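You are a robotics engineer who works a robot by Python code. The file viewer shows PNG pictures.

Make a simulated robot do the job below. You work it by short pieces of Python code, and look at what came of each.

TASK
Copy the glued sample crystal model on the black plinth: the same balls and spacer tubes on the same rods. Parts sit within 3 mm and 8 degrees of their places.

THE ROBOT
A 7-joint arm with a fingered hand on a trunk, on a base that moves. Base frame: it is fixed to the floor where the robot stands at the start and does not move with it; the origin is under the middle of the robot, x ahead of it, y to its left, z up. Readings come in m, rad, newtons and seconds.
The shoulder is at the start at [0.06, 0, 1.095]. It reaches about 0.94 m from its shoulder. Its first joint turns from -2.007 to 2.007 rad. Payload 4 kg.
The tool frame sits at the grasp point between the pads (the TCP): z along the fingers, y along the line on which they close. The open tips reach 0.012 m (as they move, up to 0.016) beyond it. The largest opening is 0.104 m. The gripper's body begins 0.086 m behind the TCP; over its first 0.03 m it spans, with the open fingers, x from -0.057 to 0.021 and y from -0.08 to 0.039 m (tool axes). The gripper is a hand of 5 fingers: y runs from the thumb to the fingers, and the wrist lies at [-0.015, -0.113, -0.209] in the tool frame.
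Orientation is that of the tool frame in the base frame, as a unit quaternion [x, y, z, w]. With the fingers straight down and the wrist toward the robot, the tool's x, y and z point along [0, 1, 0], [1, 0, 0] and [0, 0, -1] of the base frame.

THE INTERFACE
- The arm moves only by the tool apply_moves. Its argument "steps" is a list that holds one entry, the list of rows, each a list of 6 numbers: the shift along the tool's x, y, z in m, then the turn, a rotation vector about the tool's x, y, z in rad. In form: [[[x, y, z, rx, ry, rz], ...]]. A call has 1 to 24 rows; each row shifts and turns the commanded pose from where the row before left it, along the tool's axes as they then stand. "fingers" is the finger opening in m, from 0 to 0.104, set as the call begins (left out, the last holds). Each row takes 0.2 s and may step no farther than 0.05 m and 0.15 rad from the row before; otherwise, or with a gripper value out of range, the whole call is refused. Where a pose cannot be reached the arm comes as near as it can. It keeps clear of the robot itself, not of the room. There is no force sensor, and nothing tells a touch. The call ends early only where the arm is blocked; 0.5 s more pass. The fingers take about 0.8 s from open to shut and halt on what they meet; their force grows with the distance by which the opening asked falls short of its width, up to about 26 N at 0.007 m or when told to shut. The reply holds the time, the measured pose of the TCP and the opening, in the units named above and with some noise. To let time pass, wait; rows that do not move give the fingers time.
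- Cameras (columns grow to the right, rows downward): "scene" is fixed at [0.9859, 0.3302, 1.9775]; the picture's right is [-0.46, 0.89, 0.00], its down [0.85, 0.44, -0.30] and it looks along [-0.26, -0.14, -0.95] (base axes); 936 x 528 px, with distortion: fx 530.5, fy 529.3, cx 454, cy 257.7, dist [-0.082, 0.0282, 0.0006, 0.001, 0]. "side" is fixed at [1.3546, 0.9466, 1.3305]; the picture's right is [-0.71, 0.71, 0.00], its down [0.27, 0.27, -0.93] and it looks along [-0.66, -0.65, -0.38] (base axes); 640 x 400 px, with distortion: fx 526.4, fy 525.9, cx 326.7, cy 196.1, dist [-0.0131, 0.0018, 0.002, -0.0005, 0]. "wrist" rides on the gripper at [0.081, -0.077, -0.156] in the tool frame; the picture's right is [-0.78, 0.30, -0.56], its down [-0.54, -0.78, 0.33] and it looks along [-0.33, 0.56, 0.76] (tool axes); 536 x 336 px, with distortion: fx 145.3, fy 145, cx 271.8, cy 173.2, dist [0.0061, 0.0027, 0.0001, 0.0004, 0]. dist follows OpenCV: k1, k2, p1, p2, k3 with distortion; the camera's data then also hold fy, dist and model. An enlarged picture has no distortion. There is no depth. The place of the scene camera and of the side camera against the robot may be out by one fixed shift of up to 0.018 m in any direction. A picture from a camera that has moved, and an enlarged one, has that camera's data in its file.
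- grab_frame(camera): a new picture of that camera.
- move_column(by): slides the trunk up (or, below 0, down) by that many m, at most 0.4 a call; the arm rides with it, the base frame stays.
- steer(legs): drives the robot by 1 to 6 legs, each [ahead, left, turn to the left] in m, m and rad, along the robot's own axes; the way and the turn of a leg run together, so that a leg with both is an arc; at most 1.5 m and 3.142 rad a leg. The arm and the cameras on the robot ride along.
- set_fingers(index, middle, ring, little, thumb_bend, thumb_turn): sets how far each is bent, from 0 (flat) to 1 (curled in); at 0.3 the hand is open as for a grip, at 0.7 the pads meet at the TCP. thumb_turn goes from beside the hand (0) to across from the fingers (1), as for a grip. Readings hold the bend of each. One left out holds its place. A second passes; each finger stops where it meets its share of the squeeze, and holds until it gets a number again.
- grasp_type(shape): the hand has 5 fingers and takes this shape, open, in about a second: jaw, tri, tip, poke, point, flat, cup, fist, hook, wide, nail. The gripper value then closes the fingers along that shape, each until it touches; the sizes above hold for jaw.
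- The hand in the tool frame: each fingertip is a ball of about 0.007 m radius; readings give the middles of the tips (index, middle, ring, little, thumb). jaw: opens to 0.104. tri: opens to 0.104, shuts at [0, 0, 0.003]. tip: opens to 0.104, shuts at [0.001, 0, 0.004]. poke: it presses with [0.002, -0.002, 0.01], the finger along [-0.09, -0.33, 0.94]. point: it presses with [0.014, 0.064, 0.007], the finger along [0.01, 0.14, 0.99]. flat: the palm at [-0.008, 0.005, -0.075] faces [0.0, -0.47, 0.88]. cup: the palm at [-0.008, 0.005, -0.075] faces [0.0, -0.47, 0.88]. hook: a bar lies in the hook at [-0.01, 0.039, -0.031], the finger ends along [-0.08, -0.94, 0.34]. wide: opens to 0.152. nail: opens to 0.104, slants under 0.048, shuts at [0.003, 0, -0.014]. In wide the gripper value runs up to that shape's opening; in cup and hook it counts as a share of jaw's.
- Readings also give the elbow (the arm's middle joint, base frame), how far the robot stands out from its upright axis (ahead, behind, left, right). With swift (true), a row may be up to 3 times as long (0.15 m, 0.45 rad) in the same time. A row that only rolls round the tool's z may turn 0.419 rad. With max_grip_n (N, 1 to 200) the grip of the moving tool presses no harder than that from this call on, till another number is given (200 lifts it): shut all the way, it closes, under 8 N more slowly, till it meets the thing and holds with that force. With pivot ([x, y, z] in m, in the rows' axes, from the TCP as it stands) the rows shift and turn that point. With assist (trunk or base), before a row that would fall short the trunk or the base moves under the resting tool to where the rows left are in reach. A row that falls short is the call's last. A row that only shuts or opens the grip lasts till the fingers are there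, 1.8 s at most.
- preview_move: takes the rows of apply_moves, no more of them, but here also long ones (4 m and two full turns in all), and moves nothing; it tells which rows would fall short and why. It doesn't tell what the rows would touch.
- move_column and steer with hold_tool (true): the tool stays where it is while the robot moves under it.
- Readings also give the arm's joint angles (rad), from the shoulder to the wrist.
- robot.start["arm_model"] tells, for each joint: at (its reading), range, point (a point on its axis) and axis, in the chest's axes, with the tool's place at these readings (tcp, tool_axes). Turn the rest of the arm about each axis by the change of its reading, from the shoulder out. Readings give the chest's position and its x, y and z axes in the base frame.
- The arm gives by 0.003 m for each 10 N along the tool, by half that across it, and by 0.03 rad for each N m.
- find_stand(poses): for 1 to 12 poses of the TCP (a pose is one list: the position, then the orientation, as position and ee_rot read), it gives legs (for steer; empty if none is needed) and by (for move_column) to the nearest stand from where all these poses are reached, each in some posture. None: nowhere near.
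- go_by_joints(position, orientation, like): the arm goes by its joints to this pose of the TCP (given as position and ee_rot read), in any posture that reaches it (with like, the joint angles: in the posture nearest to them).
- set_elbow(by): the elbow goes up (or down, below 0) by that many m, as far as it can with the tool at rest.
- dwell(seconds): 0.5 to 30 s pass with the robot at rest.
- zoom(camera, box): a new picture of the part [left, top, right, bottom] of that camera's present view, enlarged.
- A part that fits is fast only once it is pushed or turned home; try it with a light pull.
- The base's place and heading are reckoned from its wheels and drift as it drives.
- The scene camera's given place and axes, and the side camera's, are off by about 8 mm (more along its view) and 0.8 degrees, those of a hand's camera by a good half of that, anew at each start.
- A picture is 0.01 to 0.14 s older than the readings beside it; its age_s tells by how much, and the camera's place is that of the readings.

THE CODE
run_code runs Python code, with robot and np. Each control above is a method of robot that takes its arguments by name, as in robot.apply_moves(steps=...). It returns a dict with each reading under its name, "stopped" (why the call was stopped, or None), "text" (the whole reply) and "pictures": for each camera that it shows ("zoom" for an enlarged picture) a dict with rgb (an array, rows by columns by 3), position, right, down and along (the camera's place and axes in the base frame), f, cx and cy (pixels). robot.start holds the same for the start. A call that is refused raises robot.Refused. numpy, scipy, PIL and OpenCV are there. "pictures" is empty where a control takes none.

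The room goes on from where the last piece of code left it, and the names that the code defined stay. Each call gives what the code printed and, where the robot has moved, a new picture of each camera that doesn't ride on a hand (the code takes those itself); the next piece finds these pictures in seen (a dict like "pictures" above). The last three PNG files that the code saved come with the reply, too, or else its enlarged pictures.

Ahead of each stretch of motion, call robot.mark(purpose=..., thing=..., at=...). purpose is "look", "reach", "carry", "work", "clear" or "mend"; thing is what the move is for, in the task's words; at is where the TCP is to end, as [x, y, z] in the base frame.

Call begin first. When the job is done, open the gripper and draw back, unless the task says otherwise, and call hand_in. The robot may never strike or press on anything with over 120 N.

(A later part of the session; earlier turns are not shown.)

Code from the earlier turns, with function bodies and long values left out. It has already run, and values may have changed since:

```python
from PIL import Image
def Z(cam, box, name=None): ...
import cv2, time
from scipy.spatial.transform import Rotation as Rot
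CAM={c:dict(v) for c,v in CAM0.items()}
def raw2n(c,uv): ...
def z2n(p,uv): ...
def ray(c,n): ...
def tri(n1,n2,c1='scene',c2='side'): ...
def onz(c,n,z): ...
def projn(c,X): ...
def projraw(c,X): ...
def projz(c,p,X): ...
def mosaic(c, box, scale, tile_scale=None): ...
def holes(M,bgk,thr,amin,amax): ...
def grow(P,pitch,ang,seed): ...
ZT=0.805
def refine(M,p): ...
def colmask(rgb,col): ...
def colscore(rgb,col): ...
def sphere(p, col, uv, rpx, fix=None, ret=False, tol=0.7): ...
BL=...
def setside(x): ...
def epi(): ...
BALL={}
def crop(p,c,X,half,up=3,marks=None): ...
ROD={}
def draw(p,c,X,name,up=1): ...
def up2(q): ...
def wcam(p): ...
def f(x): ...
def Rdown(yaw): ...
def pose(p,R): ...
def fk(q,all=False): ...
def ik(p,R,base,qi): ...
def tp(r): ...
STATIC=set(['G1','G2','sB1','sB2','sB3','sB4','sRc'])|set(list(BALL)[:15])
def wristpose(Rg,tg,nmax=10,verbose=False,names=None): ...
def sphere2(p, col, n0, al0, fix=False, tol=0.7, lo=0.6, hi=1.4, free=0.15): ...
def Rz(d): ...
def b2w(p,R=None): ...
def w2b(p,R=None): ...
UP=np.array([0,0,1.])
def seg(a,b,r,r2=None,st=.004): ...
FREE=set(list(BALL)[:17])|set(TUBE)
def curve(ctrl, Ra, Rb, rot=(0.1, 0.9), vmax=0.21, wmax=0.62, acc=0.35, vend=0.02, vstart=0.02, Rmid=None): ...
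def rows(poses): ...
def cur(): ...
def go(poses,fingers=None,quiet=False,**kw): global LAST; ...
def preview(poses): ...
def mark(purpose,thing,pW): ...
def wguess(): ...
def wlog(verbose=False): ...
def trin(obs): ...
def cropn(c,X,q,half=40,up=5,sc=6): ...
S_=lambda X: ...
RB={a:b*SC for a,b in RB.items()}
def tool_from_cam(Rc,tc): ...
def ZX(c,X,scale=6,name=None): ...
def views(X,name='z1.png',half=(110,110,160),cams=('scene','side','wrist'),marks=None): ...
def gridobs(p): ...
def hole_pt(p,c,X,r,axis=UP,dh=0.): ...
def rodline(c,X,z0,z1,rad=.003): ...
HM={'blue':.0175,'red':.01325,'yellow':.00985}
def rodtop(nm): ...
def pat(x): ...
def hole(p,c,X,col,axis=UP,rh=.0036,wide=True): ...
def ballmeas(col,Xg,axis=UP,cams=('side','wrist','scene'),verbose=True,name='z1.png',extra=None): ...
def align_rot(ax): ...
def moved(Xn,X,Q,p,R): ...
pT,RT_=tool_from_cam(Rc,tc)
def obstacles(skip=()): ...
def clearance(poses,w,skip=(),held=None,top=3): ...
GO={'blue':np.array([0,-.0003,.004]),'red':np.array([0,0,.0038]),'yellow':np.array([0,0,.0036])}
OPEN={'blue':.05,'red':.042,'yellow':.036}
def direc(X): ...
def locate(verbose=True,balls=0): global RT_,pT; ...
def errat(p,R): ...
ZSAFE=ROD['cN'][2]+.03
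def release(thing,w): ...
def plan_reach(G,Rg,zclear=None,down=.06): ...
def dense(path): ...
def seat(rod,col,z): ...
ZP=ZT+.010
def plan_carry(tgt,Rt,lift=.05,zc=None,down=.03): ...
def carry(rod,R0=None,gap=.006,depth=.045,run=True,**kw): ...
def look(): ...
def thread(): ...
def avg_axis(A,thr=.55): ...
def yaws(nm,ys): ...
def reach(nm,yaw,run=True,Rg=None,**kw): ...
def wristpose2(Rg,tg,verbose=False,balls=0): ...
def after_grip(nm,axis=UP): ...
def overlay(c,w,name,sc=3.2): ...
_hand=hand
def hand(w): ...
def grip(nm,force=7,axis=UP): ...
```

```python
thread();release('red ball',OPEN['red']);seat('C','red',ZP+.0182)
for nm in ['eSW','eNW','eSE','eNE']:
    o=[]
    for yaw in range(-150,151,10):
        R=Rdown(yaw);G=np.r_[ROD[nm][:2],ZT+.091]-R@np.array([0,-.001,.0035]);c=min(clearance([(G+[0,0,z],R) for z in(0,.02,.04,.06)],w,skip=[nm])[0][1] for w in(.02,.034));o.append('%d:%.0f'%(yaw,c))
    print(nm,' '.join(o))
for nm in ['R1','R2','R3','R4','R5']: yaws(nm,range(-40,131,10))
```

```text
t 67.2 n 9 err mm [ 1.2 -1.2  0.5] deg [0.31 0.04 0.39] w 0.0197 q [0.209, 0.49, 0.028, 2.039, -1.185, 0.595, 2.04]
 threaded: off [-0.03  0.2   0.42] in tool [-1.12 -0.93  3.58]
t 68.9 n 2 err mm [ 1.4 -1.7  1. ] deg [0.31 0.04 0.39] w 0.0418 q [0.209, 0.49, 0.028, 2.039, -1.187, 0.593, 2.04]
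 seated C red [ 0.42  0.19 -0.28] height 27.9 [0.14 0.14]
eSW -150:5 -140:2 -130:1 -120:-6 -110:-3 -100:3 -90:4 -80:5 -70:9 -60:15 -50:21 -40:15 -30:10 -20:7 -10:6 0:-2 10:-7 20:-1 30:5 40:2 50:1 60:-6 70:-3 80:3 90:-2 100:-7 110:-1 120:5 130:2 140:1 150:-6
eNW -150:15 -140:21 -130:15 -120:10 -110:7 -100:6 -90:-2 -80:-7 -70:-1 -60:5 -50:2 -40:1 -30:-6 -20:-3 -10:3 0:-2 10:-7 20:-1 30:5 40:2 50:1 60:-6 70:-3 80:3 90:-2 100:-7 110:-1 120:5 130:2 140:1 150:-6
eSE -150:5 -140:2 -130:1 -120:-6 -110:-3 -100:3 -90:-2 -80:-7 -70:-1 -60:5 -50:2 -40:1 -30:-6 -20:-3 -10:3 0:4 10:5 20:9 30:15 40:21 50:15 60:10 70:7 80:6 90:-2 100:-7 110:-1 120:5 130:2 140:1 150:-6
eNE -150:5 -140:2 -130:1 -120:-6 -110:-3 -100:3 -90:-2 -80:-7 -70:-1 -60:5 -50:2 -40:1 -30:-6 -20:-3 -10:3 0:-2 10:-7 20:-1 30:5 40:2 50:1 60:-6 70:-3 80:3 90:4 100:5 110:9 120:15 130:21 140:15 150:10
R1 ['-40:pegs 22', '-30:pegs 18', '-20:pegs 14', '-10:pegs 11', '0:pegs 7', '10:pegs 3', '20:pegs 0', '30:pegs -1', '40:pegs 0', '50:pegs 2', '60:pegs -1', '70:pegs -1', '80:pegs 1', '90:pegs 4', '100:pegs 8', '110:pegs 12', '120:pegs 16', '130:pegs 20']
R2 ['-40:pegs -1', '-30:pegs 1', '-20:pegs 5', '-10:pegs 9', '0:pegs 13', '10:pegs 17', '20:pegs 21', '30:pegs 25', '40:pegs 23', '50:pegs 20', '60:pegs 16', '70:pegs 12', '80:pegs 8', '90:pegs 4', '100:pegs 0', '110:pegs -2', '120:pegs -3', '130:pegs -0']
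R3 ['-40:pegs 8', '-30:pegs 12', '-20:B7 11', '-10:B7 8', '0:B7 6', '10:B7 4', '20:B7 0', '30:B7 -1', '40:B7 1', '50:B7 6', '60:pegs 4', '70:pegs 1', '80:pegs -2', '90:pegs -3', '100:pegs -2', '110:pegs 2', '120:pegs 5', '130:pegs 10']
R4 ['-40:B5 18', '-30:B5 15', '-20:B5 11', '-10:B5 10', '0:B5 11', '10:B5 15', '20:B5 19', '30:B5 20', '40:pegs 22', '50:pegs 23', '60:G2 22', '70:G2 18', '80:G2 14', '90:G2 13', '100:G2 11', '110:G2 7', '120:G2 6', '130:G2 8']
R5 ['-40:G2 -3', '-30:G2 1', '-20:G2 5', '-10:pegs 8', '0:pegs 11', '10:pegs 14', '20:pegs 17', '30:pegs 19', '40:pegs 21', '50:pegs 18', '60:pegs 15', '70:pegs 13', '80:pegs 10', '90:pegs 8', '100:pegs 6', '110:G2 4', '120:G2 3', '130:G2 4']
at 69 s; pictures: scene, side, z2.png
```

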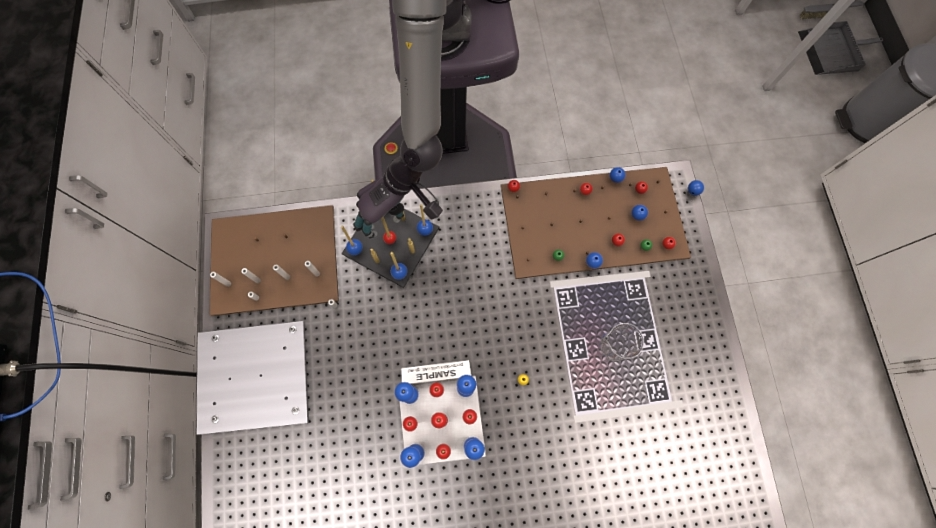

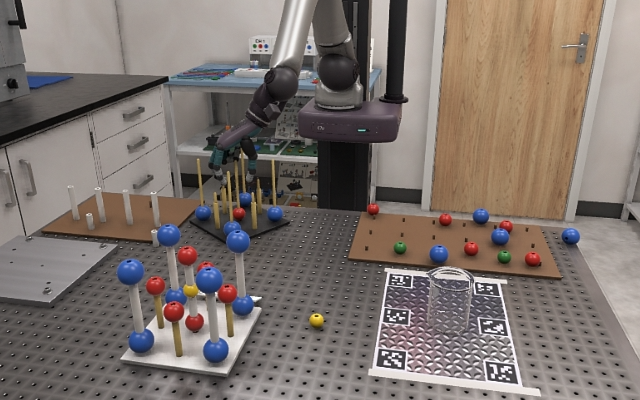

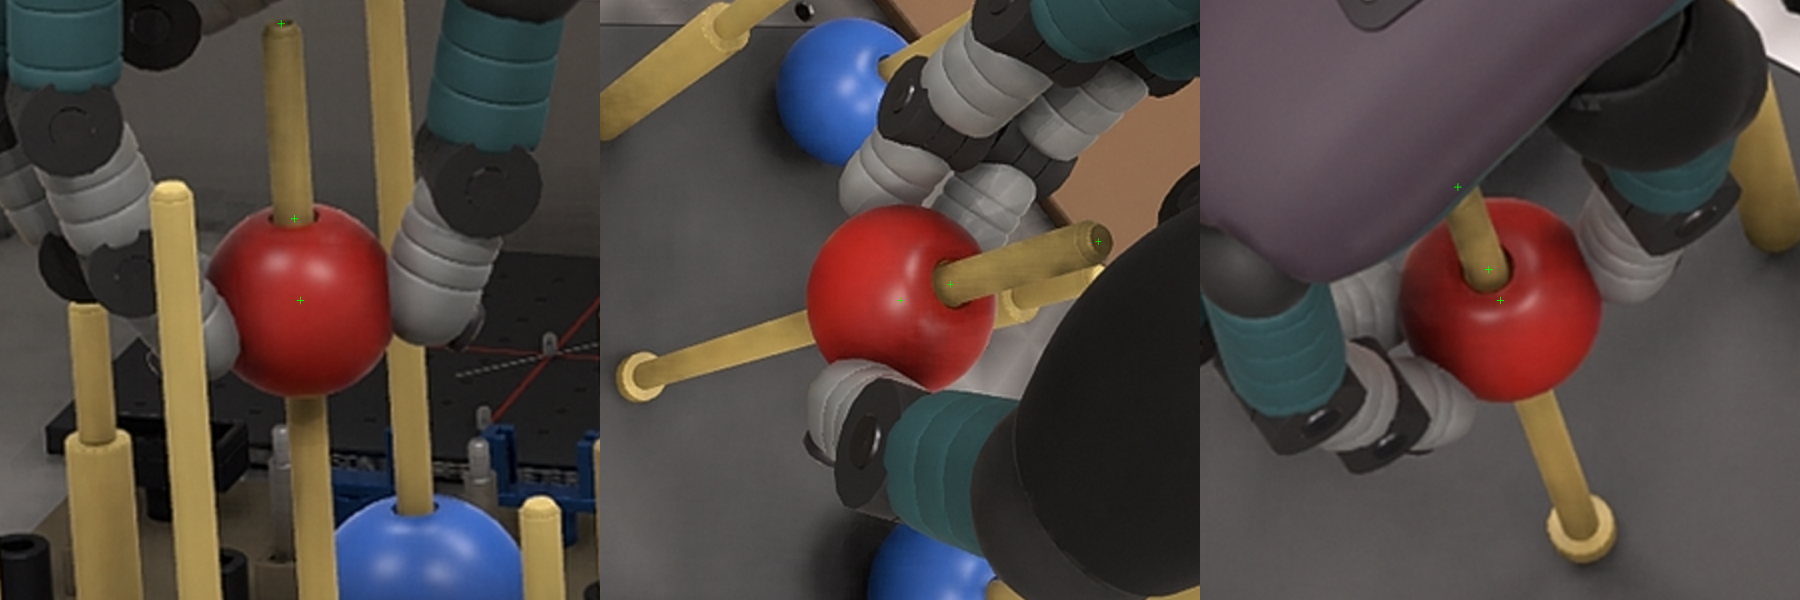

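```python
def Rtilt(yaw,a,b): return Rdown(yaw)@Rot.from_rotvec(np.radians([a,b,0])).as_matrix()
Hs=np.vstack([hand(.02)[::2],hand(.034)[::2]])
def edgeclear(nm,R,zc=.091):
    Q=np.r_[ROD[nm][:2],ZT+zc]+(Hs[:,:3]-[0,-.001,.0035])@R.T;best=9
    for o,X in ROD.items():
        if o==nm: continue
        top=X[2]+(.004 if o[0]=='e' else 0);r=.0147 if o[0]=='e' else .003
        d=np.hypot(np.linalg.norm(Q[:,:2]-X[:2],axis=1),np.maximum(Q[:,2]-top+(r if o[0]=='e' else 0),0))-r-Hs[:,3];best=min(best,d.min())
    return best*1e3
for nm in ['eNW','eNE']:
    res=[(edgeclear(nm,Rtilt(y,a,b)),y,a,b) for y in range(-75,76,5) for a in range(-30,31,5) for b in range(-30,31,5)]
    for lim in (0,10,15,20,30):
        print(nm,lim,[(round(float(c),1),y,a,b) for c,y,a,b in sorted([r for r in res if np.hypot(r[2],r[3])<=lim+.1],reverse=True)[:5]])
```

```text
eNW 0 [(5.3, 30, 0, 0), (5.3, -60, 0, 0), (3.1, 25, 0, 0), (3.1, -65, 0, 0), (3.0, -55, 0, 0)]
eNW 10 [(9.7, 35, -10, 0), (9.7, -55, -10, 0), (9.0, 30, -5, -5), (8.7, 30, -10, 0), (8.7, -60, -10, 0)]
eNW 15 [(13.6, 30, -10, -10), (13.3, -55, -15, 0), (12.6, 25, -10, -10), (12.4, 30, -10, -5), (12.4, 35, -10, -10)]
eNW 20 [(15.1, -55, -20, 0), (14.8, -50, -20, 0), (14.4, 35, -15, -10), (14.3, 40, -15, -10), (14.3, 50, -15, -10)]
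eNW 30 [(20.3, -45, -30, 0), (20.0, -50, -30, 0), (18.7, -50, -25, 0), (18.3, -40, -30, 0), (17.6, -55, -25, 0)]
eNE 0 [(5.3, -60, 0, 0), (5.3, 30, 0, 0), (3.1, -65, 0, 0), (3.1, 25, 0, 0), (3.0, -55, 0, 0)]
eNE 10 [(9.7, -55, -10, 0), (9.7, 35, -10, 0), (9.0, -60, -5, -5), (8.8, 75, 0, -10), (8.7, -60, -10, 0)]
eNE 15 [(13.6, -60, -10, -10), (13.5, 75, 0, -15), (12.6, -65, -10, -10), (12.4, -60, -10, -5), (12.4, -55, -10, -10)]
eNE 20 [(15.0, 75, 10, -15), (14.4, -55, -15, -10), (14.3, -50, -15, -10), (14.3, -40, -15, -10), (14.3, -45, -15, -10)]
eNE 30 [(17.4, 75, 25, -15), (16.6, 75, 20, -15), (15.8, 75, 15, -15), (15.6, -75, -20, -15), (15.2, -55, -20, -15)]
at 69 s; pictures: none, as the robot has not moved
```

```python
OPEN['red']=.039
def plan_carry(tgt,Rt,lift=.05,zc=None,down=.03):
    p,R=cur();tgt=tgt-errat(tgt,Rt);dxy=np.r_[(tgt-p)[:2],0];L=np.linalg.norm(dxy);top=max(zc or 0,tgt[2]+down+.005)
    ctrl=[p,p+[0,0,lift/2],p+[0,0,lift],np.r_[p[:2],top]+dxy*.2,np.r_[tgt[:2],top]-dxy*min(.3,.05/L),np.r_[tgt[:2],top-.005]]
    ctrl+=[tgt+[0,0,down/3],tgt] if down<.05 else [tgt+[0,0,down*.72],tgt+[0,0,down*.4],tgt]
    tot=sum(np.linalg.norm(np.diff(np.array(ctrl),axis=0),axis=1))*.88
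    return curve(ctrl,R,Rt,rot=(lift*.7/tot,1-down/tot),acc=.35 if down<.05 else .25)
reach('R1',-15);grip('R1');carry('eSW',Rdown(-48),depth=.008,down=.09)
```

```text
reach R1 15 [('R1', 3.4), ('pegs', 11.1), ('table', 13.5), ('C', 15.4)]
t 72.4 n 15 err mm [ 0.4 -0.5  0.2] deg [ 0.07 -0.09 -0.11] w 0.0392 q [-0.435, 0.735, 0.354, 2.187, -1.377, 0.904, 2.817]
 landmarks: holes 0 balls ['R2', 'R1', 'G1']
 tool vs expected [0.86 0.86 0.61] [-0.08 -0.05 -0.18]
 ball in tool [-1.05 -0.6   4.41]
 side k110 r14.66; wrist k180 r14.84; scene k68 r14.66; ball [0.4393 0.2085 0.8269] [0.03 0.22 0.2 ] {'side': ([8.6, 8.4], 0.29), 'wrist': ([-0.1, 1.3], 0.62), 'scene': ([17.5, -10.4], 0.28)}
t 73.8 n 4 err mm [ 1.1 -0.1  1.4] deg [ 0.07 -0.09 -0.11] w 0.0222 q [-0.438, 0.737, 0.354, 2.189, -1.379, 0.904, 2.824]
 tips [[0.0085, 0.0191, 0.004], [-0.0096, 0.0175, 0.0042]] [0.0004, -0.0189, 0.0029]
 landmarks: holes 0 balls ['R2', 'G1']
 side k93 r14.66; wrist k148 r14.82; scene k64 r14.66; ball [0.4399 0.2089 0.8271] [0.08 0.18 0.12] {'side': ([2.3, -0.4], 0.37), 'wrist': ([1.9, 0.9], 0.6), 'scene': ([10.2, -7.6], 0.27)}
 moved [0.65 0.64 0.26] in tool [0.59 0.65 3.28]
carry eSW 17 [('eSW', 2.4), ('pegs', 17.0), ('cS', 22.9), ('cW', 24.5)] [('cS', 21.0), ('cW', 21.1), ('C', 23.2)]
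t 77.8 n 17 err mm [ 0.7 -0.7  1. ] deg [0.09 0.15 0.13] w 0.0209 q [0.258, 0.468, -0.038, 2.068, -1.152, 0.625, 2.115]
 tool vs expected [-0.01  0.53 -1.19] [0.04 0.3  0.23]
 side k126 r14.66; wrist k151 r14.77; scene k150 r14.66; ball [ 0.6915 -0.0496  0.9229] [0.03 0.05 0.05] {'side': ([-0.8, -1.3], 0.45), 'wrist': ([0.4, 1.2], 0.71), 'scene': ([0.9, 0.5], 0.72)}
 to rod [-0.22  0.53 19.39] in tool [0.44 0.53 3.35]
at 78 s; pictures: scene, side, z3.png, z1.png
```

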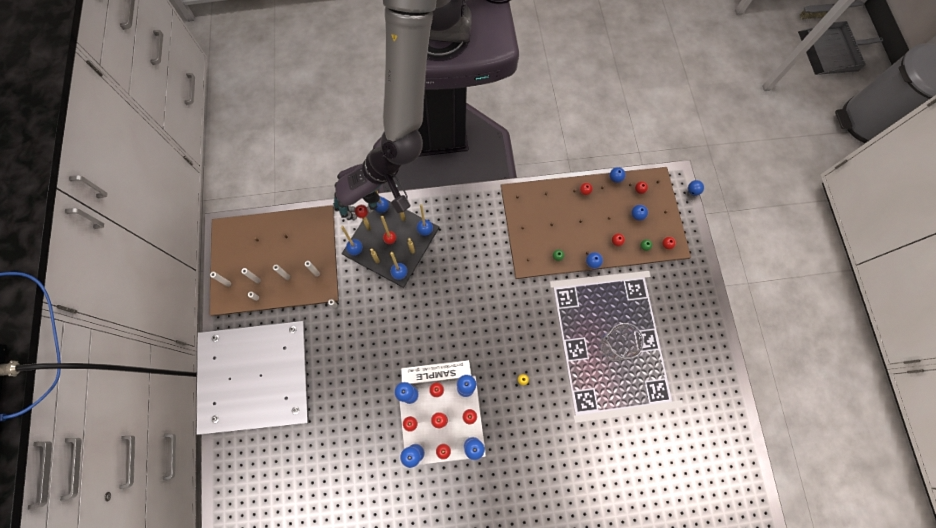

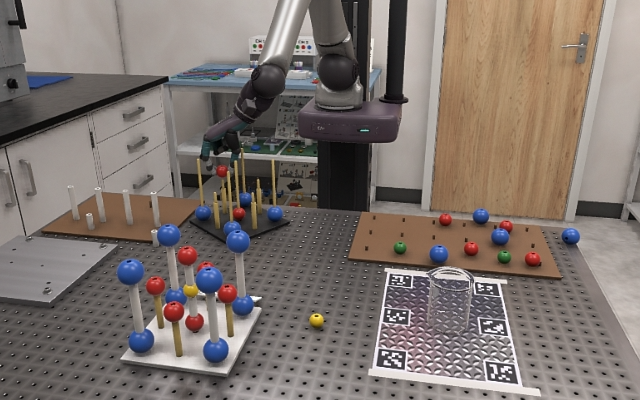

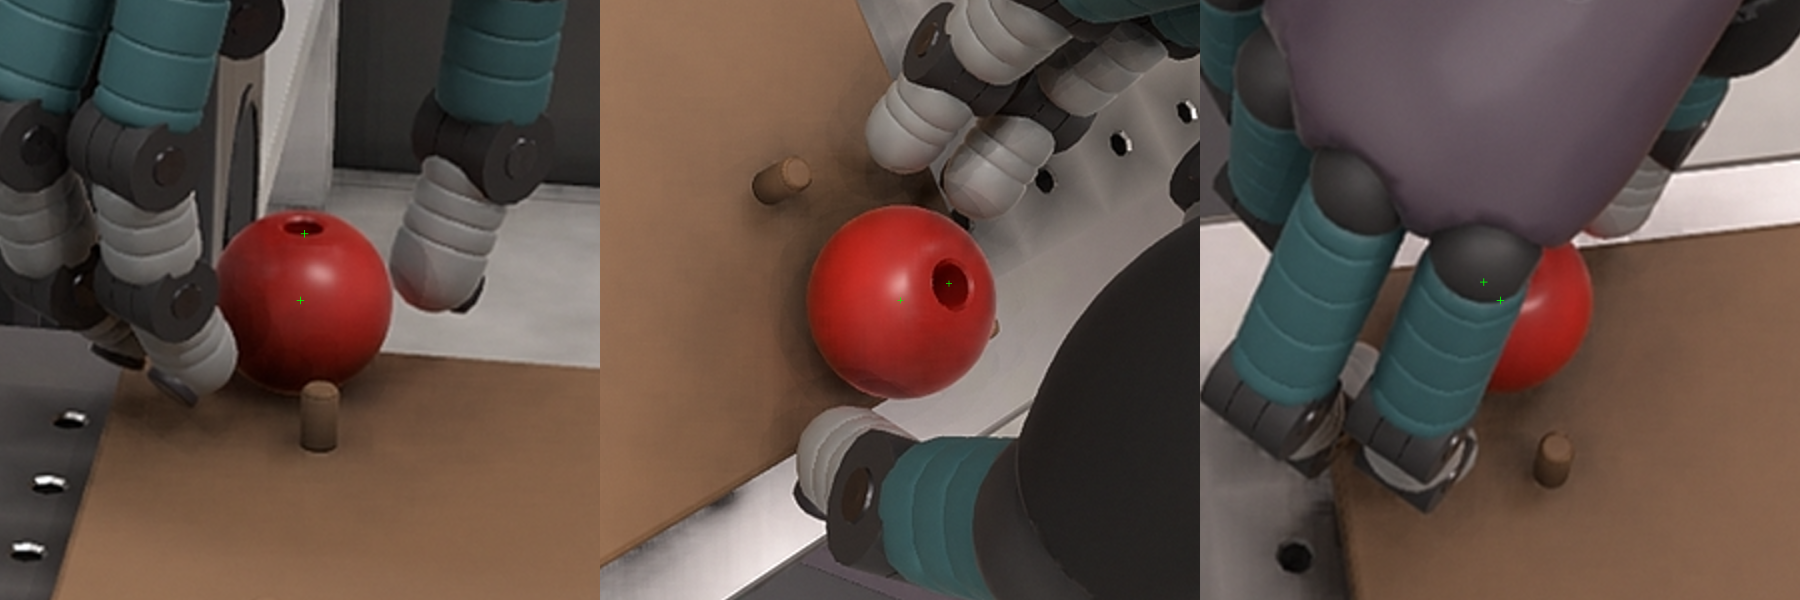

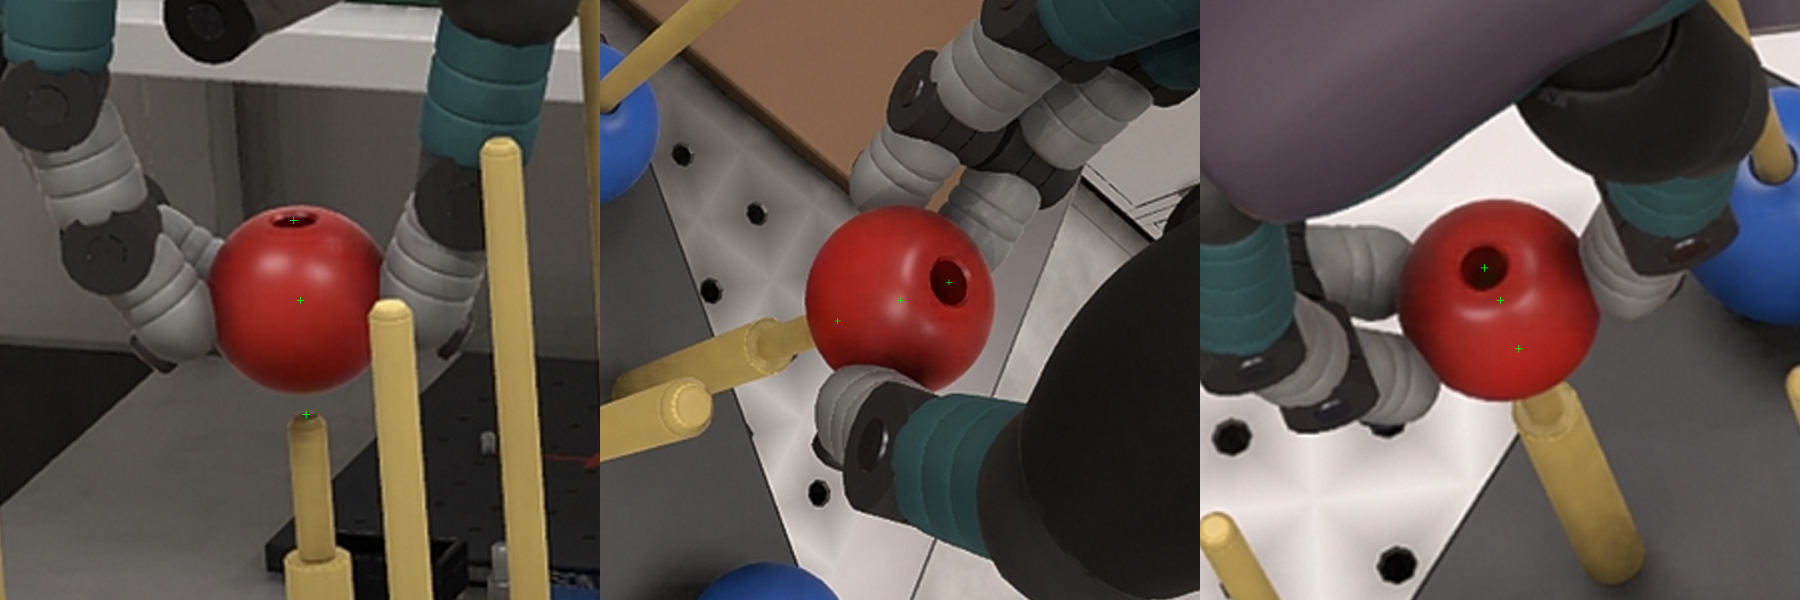

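```python
ZE=ZT+.0884
thread();release('red ball',OPEN['red']);seat('eSW','red',ZE)
GO['red']=np.array([0,0,.0042])
reach('R2',0,Rg=Rtilt(22,-10,0));grip('R2');carry('eNW',Rtilt(-56,-10,0),depth=.008,down=.09,run=False);
```

```text
t 79.9 n 6 err mm [ 0.3 -0.3  1.4] deg [-0.21  0.02  0.29] w 0.0209 q [0.244, 0.541, -0.058, 2.082, -1.279, 0.576, 2.278]
 threaded: off [ 0.06 -0.31  0.13] in tool [0.2  0.63 3.95]
t 81.6 n 2 err mm [ 0.2 -0.3  1.3] deg [-0.21  0.03  0.24] w 0.0376 q [0.244, 0.541, -0.058, 2.082, -1.279, 0.576, 2.278]
 seated eSW red [ 0.02 -0.07 -0.79] height 87.6 [0.04 0.04]
reach R2 20 [('R2', 1.3), ('eSW', 5.8), ('table', 9.1), ('cW', 20.8)]
Traceback (most recent call last):
  File "code46", line 5, in <module>
    reach('R2',0,Rg=Rtilt(22,-10,0));grip('R2');carry('eNW',Rtilt(-56,-10,0),depth=.008,down=.09,run=False);
    ~~~~~^^^^^^^^^^^^^^^^^^^^^^^^^^^
  File "code38", line 6, in reach
    assert cl[0][1]>1.5
           ^^^^^^^^^^^^
AssertionError
at 82 s; pictures: scene, side, z2.png
```

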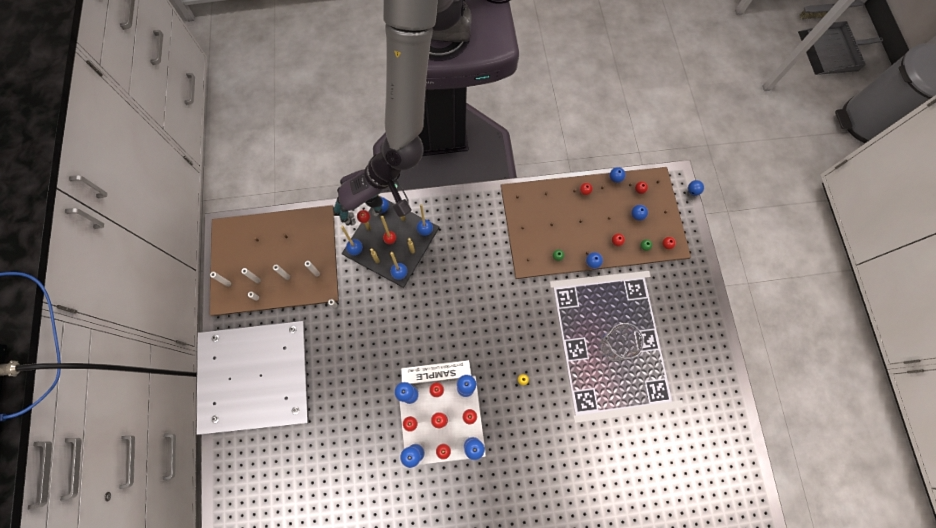

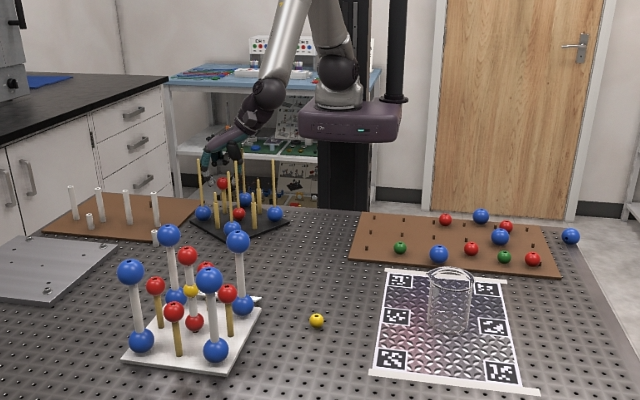

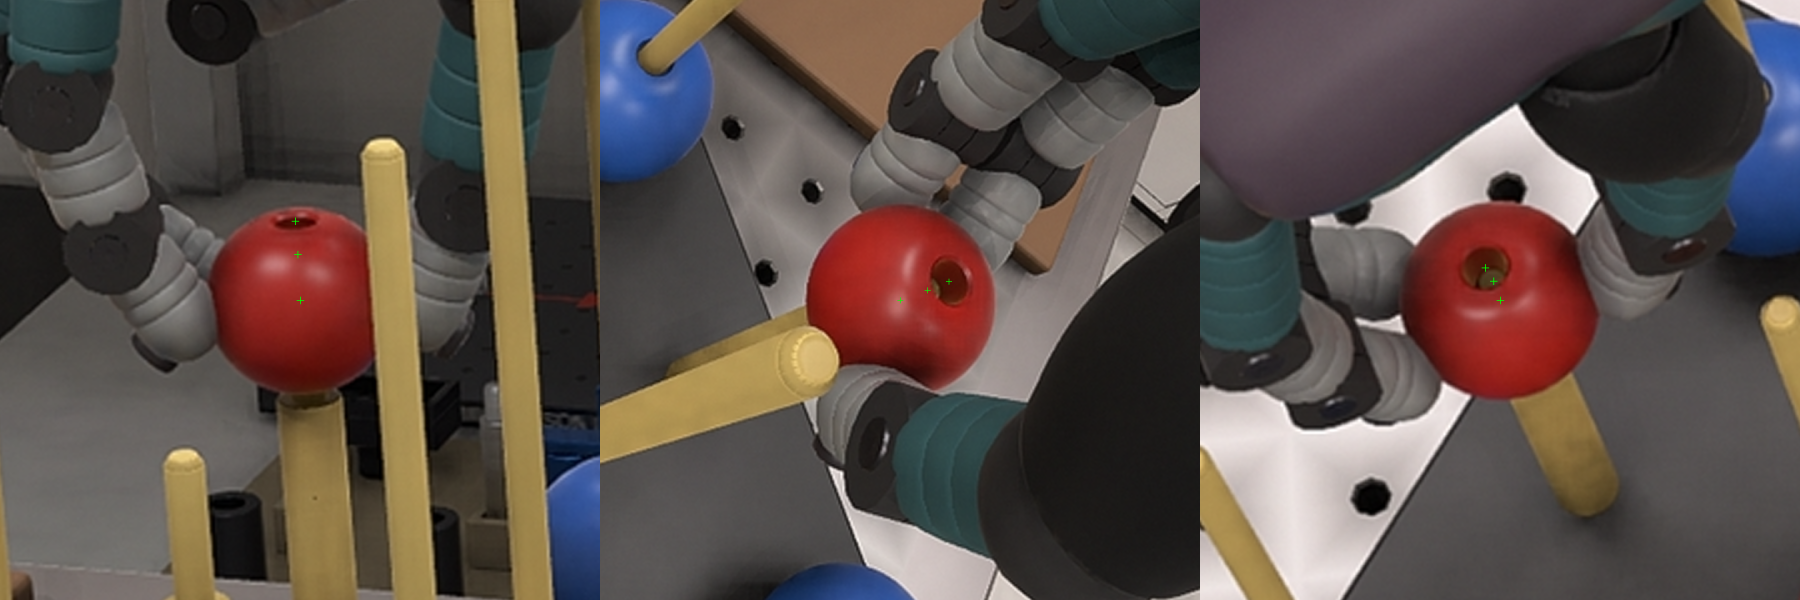

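```python
def plan_reach(G,Rg,zclear=None,down=.06,appr=None):
    p,R=cur();G=G-errat(G,Rg);zc=max(zclear or ZSAFE,p[2]+.02);top=zc+.035;ap=-Rg[:,2] if appr is None else appr
    a=np.r_[p[:2],zc-.005];dxy=np.r_[(G-p)[:2],0];L=np.linalg.norm(dxy)
    ctrl=[p,np.r_[p[:2],(p[2]+zc)/2],a,np.r_[p[:2],top]+dxy*min(.15,.025/L),np.r_[G[:2],max(top-.03,G[2]+down+.03)]-dxy*.25,G+ap*down*1.15,G+ap*down*.65,G+ap*down*.3,G]
    tot=sum(np.linalg.norm(np.diff(np.array(ctrl),axis=0),axis=1))*.88
    return curve(ctrl,R,Rg,rot=((zc-p[2])/tot,1-down*.8/tot))
_dense=dense
def dense(path): return [(p+errat(p,R),R) for p,R in _dense(path)]
reach('R2',0,Rg=Rtilt(22,-10,0));grip('R2');carry('eNW',Rtilt(-56,-10,0),depth=.008,down=.09,run=False);
```

```text
reach R2 20 [('R2', 4.0), ('eSW', 5.4), ('table', 9.5), ('cW', 21.4)]
t 86.2 n 20 err mm [-1.5 -0.6  1.5] deg [ 0.11 -0.09  0.06] w 0.0376 q [-0.665, 0.897, 0.445, 1.955, -1.73, 1.061, 2.627]
 tool vs expected [-0.86  0.57  0.18] [ 0.04  0.01 -0.01]
 ball in tool [-0.87  0.55  4.48]
 side k29 r14.66; wrist k179 r14.85; scene k39 r14.66; ball [-0.0799  0.5078  1.3122] [0.] {'side': ([29.3, -18.7], 0.0), 'wrist': ([5.3, -2.6], 0.02), 'scene': ([29.3, -18.7], 0.0)}
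Traceback (most recent call last):
  File "code47", line 10, in <module>
    reach('R2',0,Rg=Rtilt(22,-10,0));grip('R2');carry('eNW',Rtilt(-56,-10,0),depth=.008,down=.09,run=False);
    ~~~~~^^^^^^^^^^^^^^^^^^^^^^^^^^^
  File "code38", line 10, in reach
    X,A=ballmeas(col,BALL[nm],name='z3.png');assert np.linalg.norm(X-BALL[nm])<.0012
                                                    ^^^^^^^^^^^^^^^^^^^^^^^^^^^^^^^^
AssertionError
at 86 s; pictures: scene, side, z3.png
```

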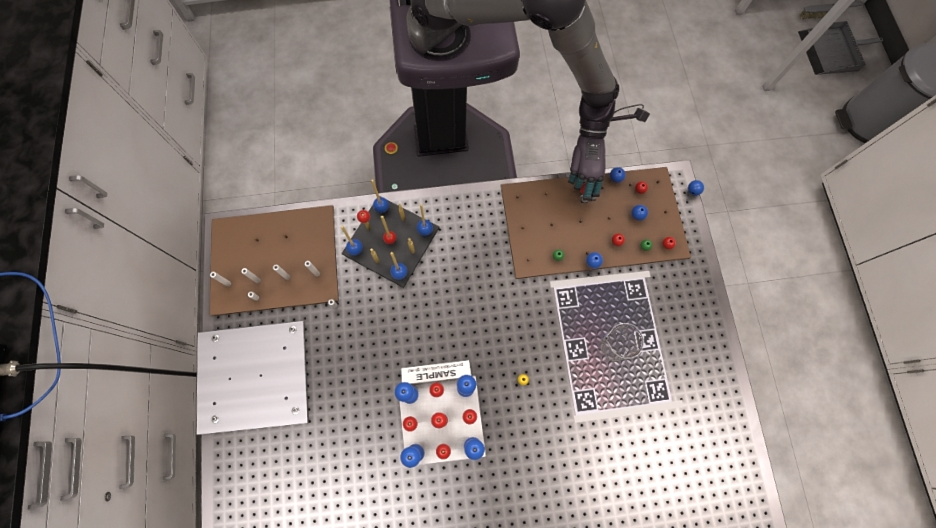

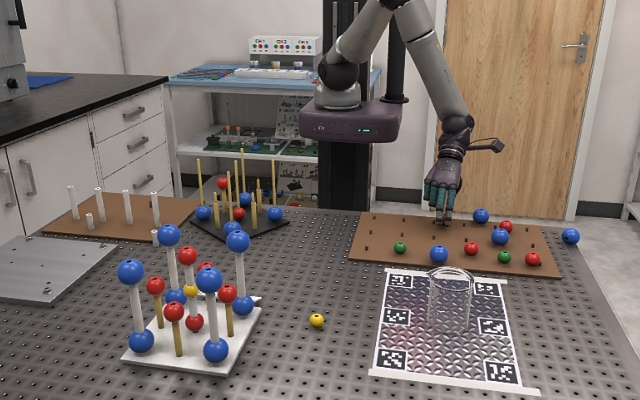

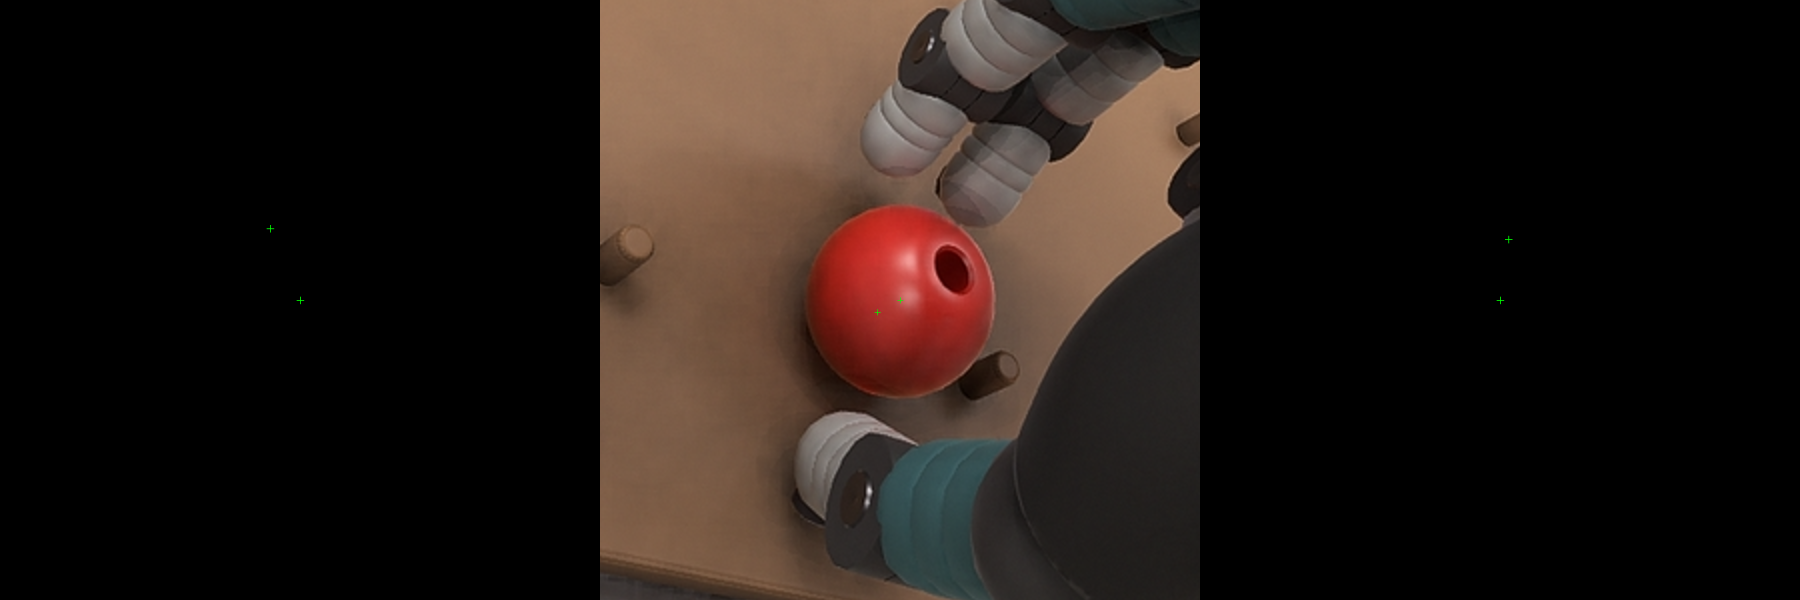

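```python
RWR={'blue':.01876,'red':.01480,'yellow':.01185}
def ballmeas(col,Xg,axis=UP,cams=('side','wrist','scene'),verbose=True,name='z1.png',extra=None):
    obs=[];ps={};r=RB[col];txt='';dw=None
    for c in cams:
        p=ZX(c,Xg,6 if c!='wrist' else 5);ps[c]=p;d=np.linalg.norm(Xg-CAM[c]['t'])
        s=sphere2(p,col,projn(c,Xg)[0],np.arcsin(r/d),fix=(c!='wrist'),free=.08)
        if s and s['k']>(40 if c!='scene' else 50):
            obs.append((c,s['n']))
            if c=='wrist': dw=RWR[col]/np.sin(s['al'])
        if s: txt+=' %s k%d r%.2f;'%(c,s['k'],np.sin(s['al'])*d*1e3)
    if len(obs)>1: X,e=trin(obs)
    else:
        assert dw is not None;X=CAM['wrist']['t']+ray('wrist',obs[0][1])[0]*(dw+np.linalg.norm(Xg-CAM['wrist']['t']))/2;e=np.zeros(1);txt+=' WRIST ONLY'
    A={}
    for c in cams:
        n=dict(obs).get(c);Xc=X if n is None else CAM[c]['t']+ray(c,n)[0]*np.linalg.norm(X-CAM[c]['t'])
        A[c]=hole(ps[c],c,Xc,col,axis)
    if verbose: print(txt,'ball',X,e.round(2),{c:(np.degrees(a[:2]).round(1).tolist(),round(float(s),2)) for c,(a,s) in A.items() if c!='side'})
    if name:
        Image.fromarray(np.hstack([cv2.resize(crop(ps[c],c,X,120 if c!='wrist' else 150,3,[X,X+HM[col]*A[c][0]]+(extra or [])),(600,600),interpolation=cv2.INTER_AREA) for c in cams])).save(name)
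    return X,A
grip('R2');carry('eNW',Rtilt(-56,-10,0),depth=.008,down=.09,run=False);
```

```text
t 88.5 n 4 err mm [ 0.7 -0.4  0.5] deg [ 0.11 -0.09  0.06] w 0.0193 q [-0.661, 0.897, 0.443, 1.96, -1.735, 1.058, 2.63]
 tips [[0.0084, 0.0173, 0.0032], [-0.0088, 0.0167, 0.0049]] [-0.0006, -0.0202, 0.0023]
 side k28 r14.66; wrist k137 r14.80; scene k40 r14.66; WRIST ONLY ball [0.366  0.3651 0.8276] [0.] {'wrist': ([-1.4, -0.2], 0.73), 'scene': ([4.8, -13.8], 0.19)}
 moved [ 0.34 -1.03  0.63] in tool [ 0.06 -0.48  3.06]
carry eNW 19 [('eNW', 3.0), ('cW', 10.1), ('cN', 17.1), ('pegs', 19.2)] [('cW', 10.1), ('cN', 14.6), ('C', 25.3)]
at 89 s; pictures: scene, side, z1.png
```

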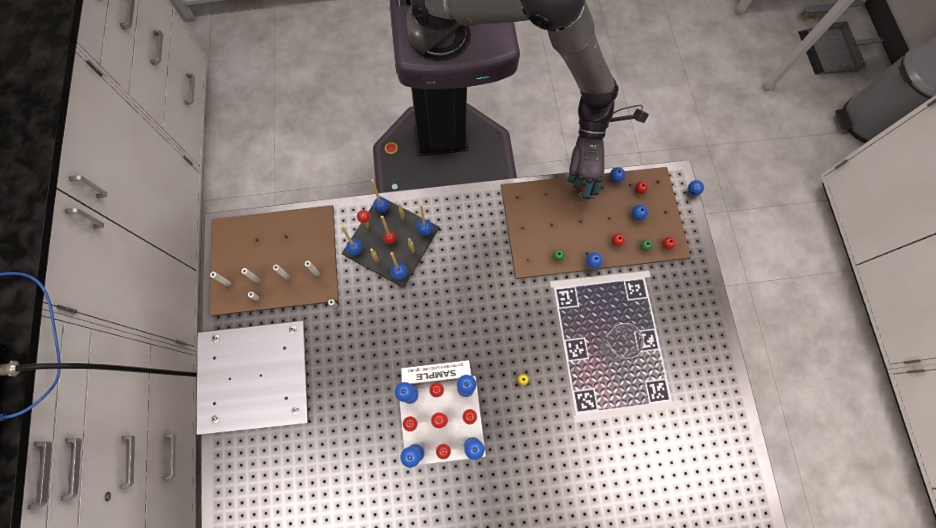

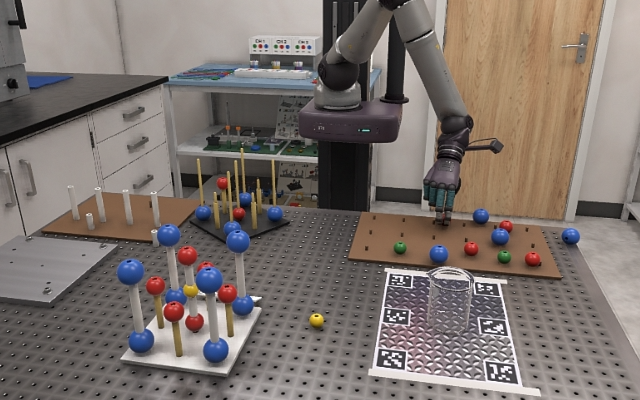

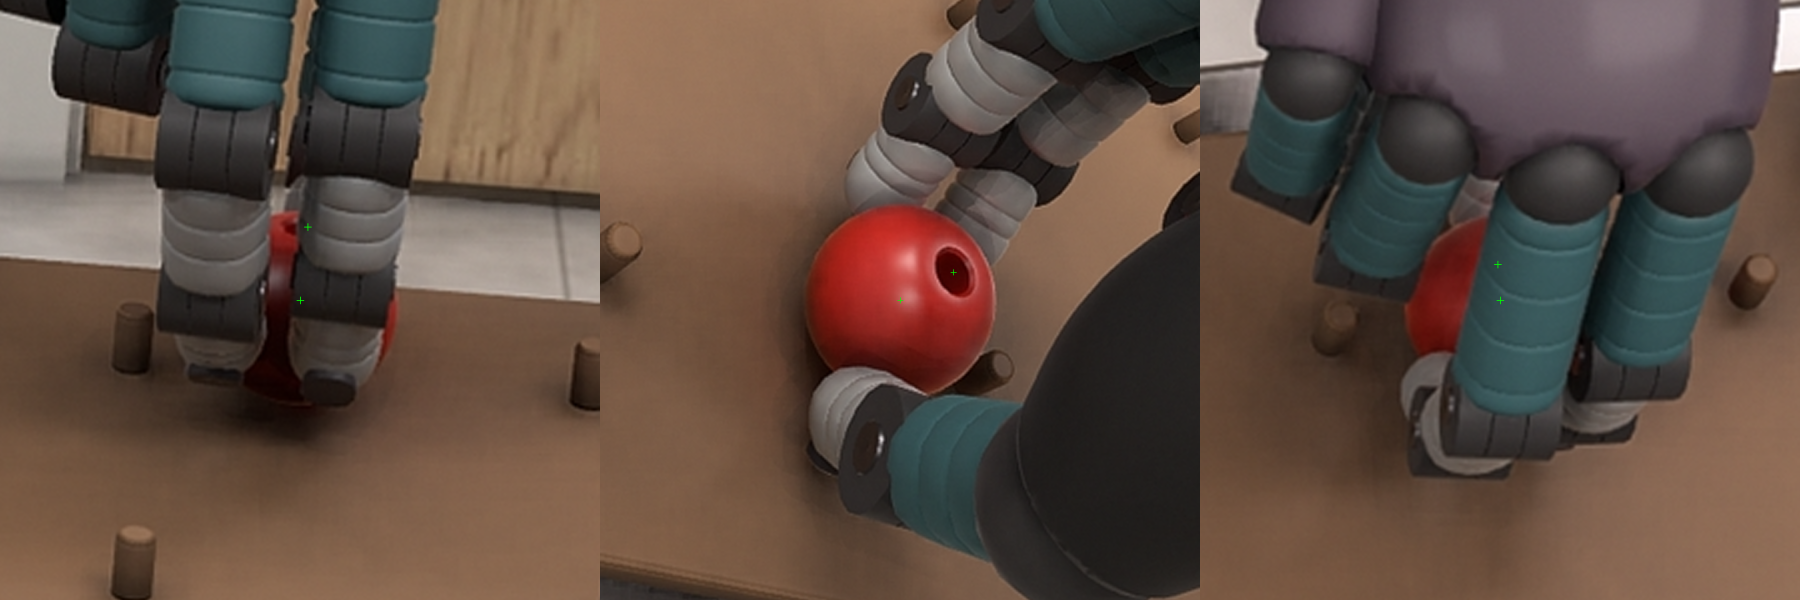

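```python
pth=carry('eNW',Rtilt(-56,-10,0),depth=.008,down=.09,run=False);t=robot.preview_move(steps=[rows(pth)[0]])['text'];print(t[:200]);assert t.startswith('every')
carry('eNW',Rtilt(-56,-10,0),depth=.008,down=.09)
overlay('side',.02,'z2.png')
```

```text
carry eNW 19 [('eNW', 3.0), ('cW', 10.1), ('cN', 17.1), ('pegs', 19.2)] [('cW', 10.1), ('cN', 14.6), ('C', 25.3)]
every row is in reach
fingertips at the last pose, as now bent (base frame): [[0.654, 0.001, 0.91], [0.639, -0.01, 0.909], [0.607, 0.008, 0.974], [0.597, 0.003, 0.978], [0.626, 0.025, 0.905]]
carry eNW 19 [('eNW', 3.0), ('cW', 10.1), ('cN', 17.1), ('pegs', 19.2)] [('cW', 10.1), ('cN', 14.6), ('C', 25.3)]
t 92.8 n 19 err mm [ 1.2 -1.7  0.6] deg [-0.33 -0.08 -0.02] w 0.021 q [0.054, 0.508, 0.11, 2.107, -1.14, 0.993, 2.501]
 tool vs expected [ 0.15 -0.77 -0.77] [-0.2   0.    0.09]
 side k132 r14.66; wrist k153 r14.83; scene k160 r14.66; ball [0.6332 0.0103 0.9236] [0.22 0.22 0.03] {'wrist': ([-1.7, 1.3], 0.72), 'scene': ([-1.8, 1.3], 0.74)}
 to rod [ 0.14 -0.89 20.05] in tool [ 0.   -0.38  2.92]
at 93 s; pictures: scene, side, z1.png, z2.png
```

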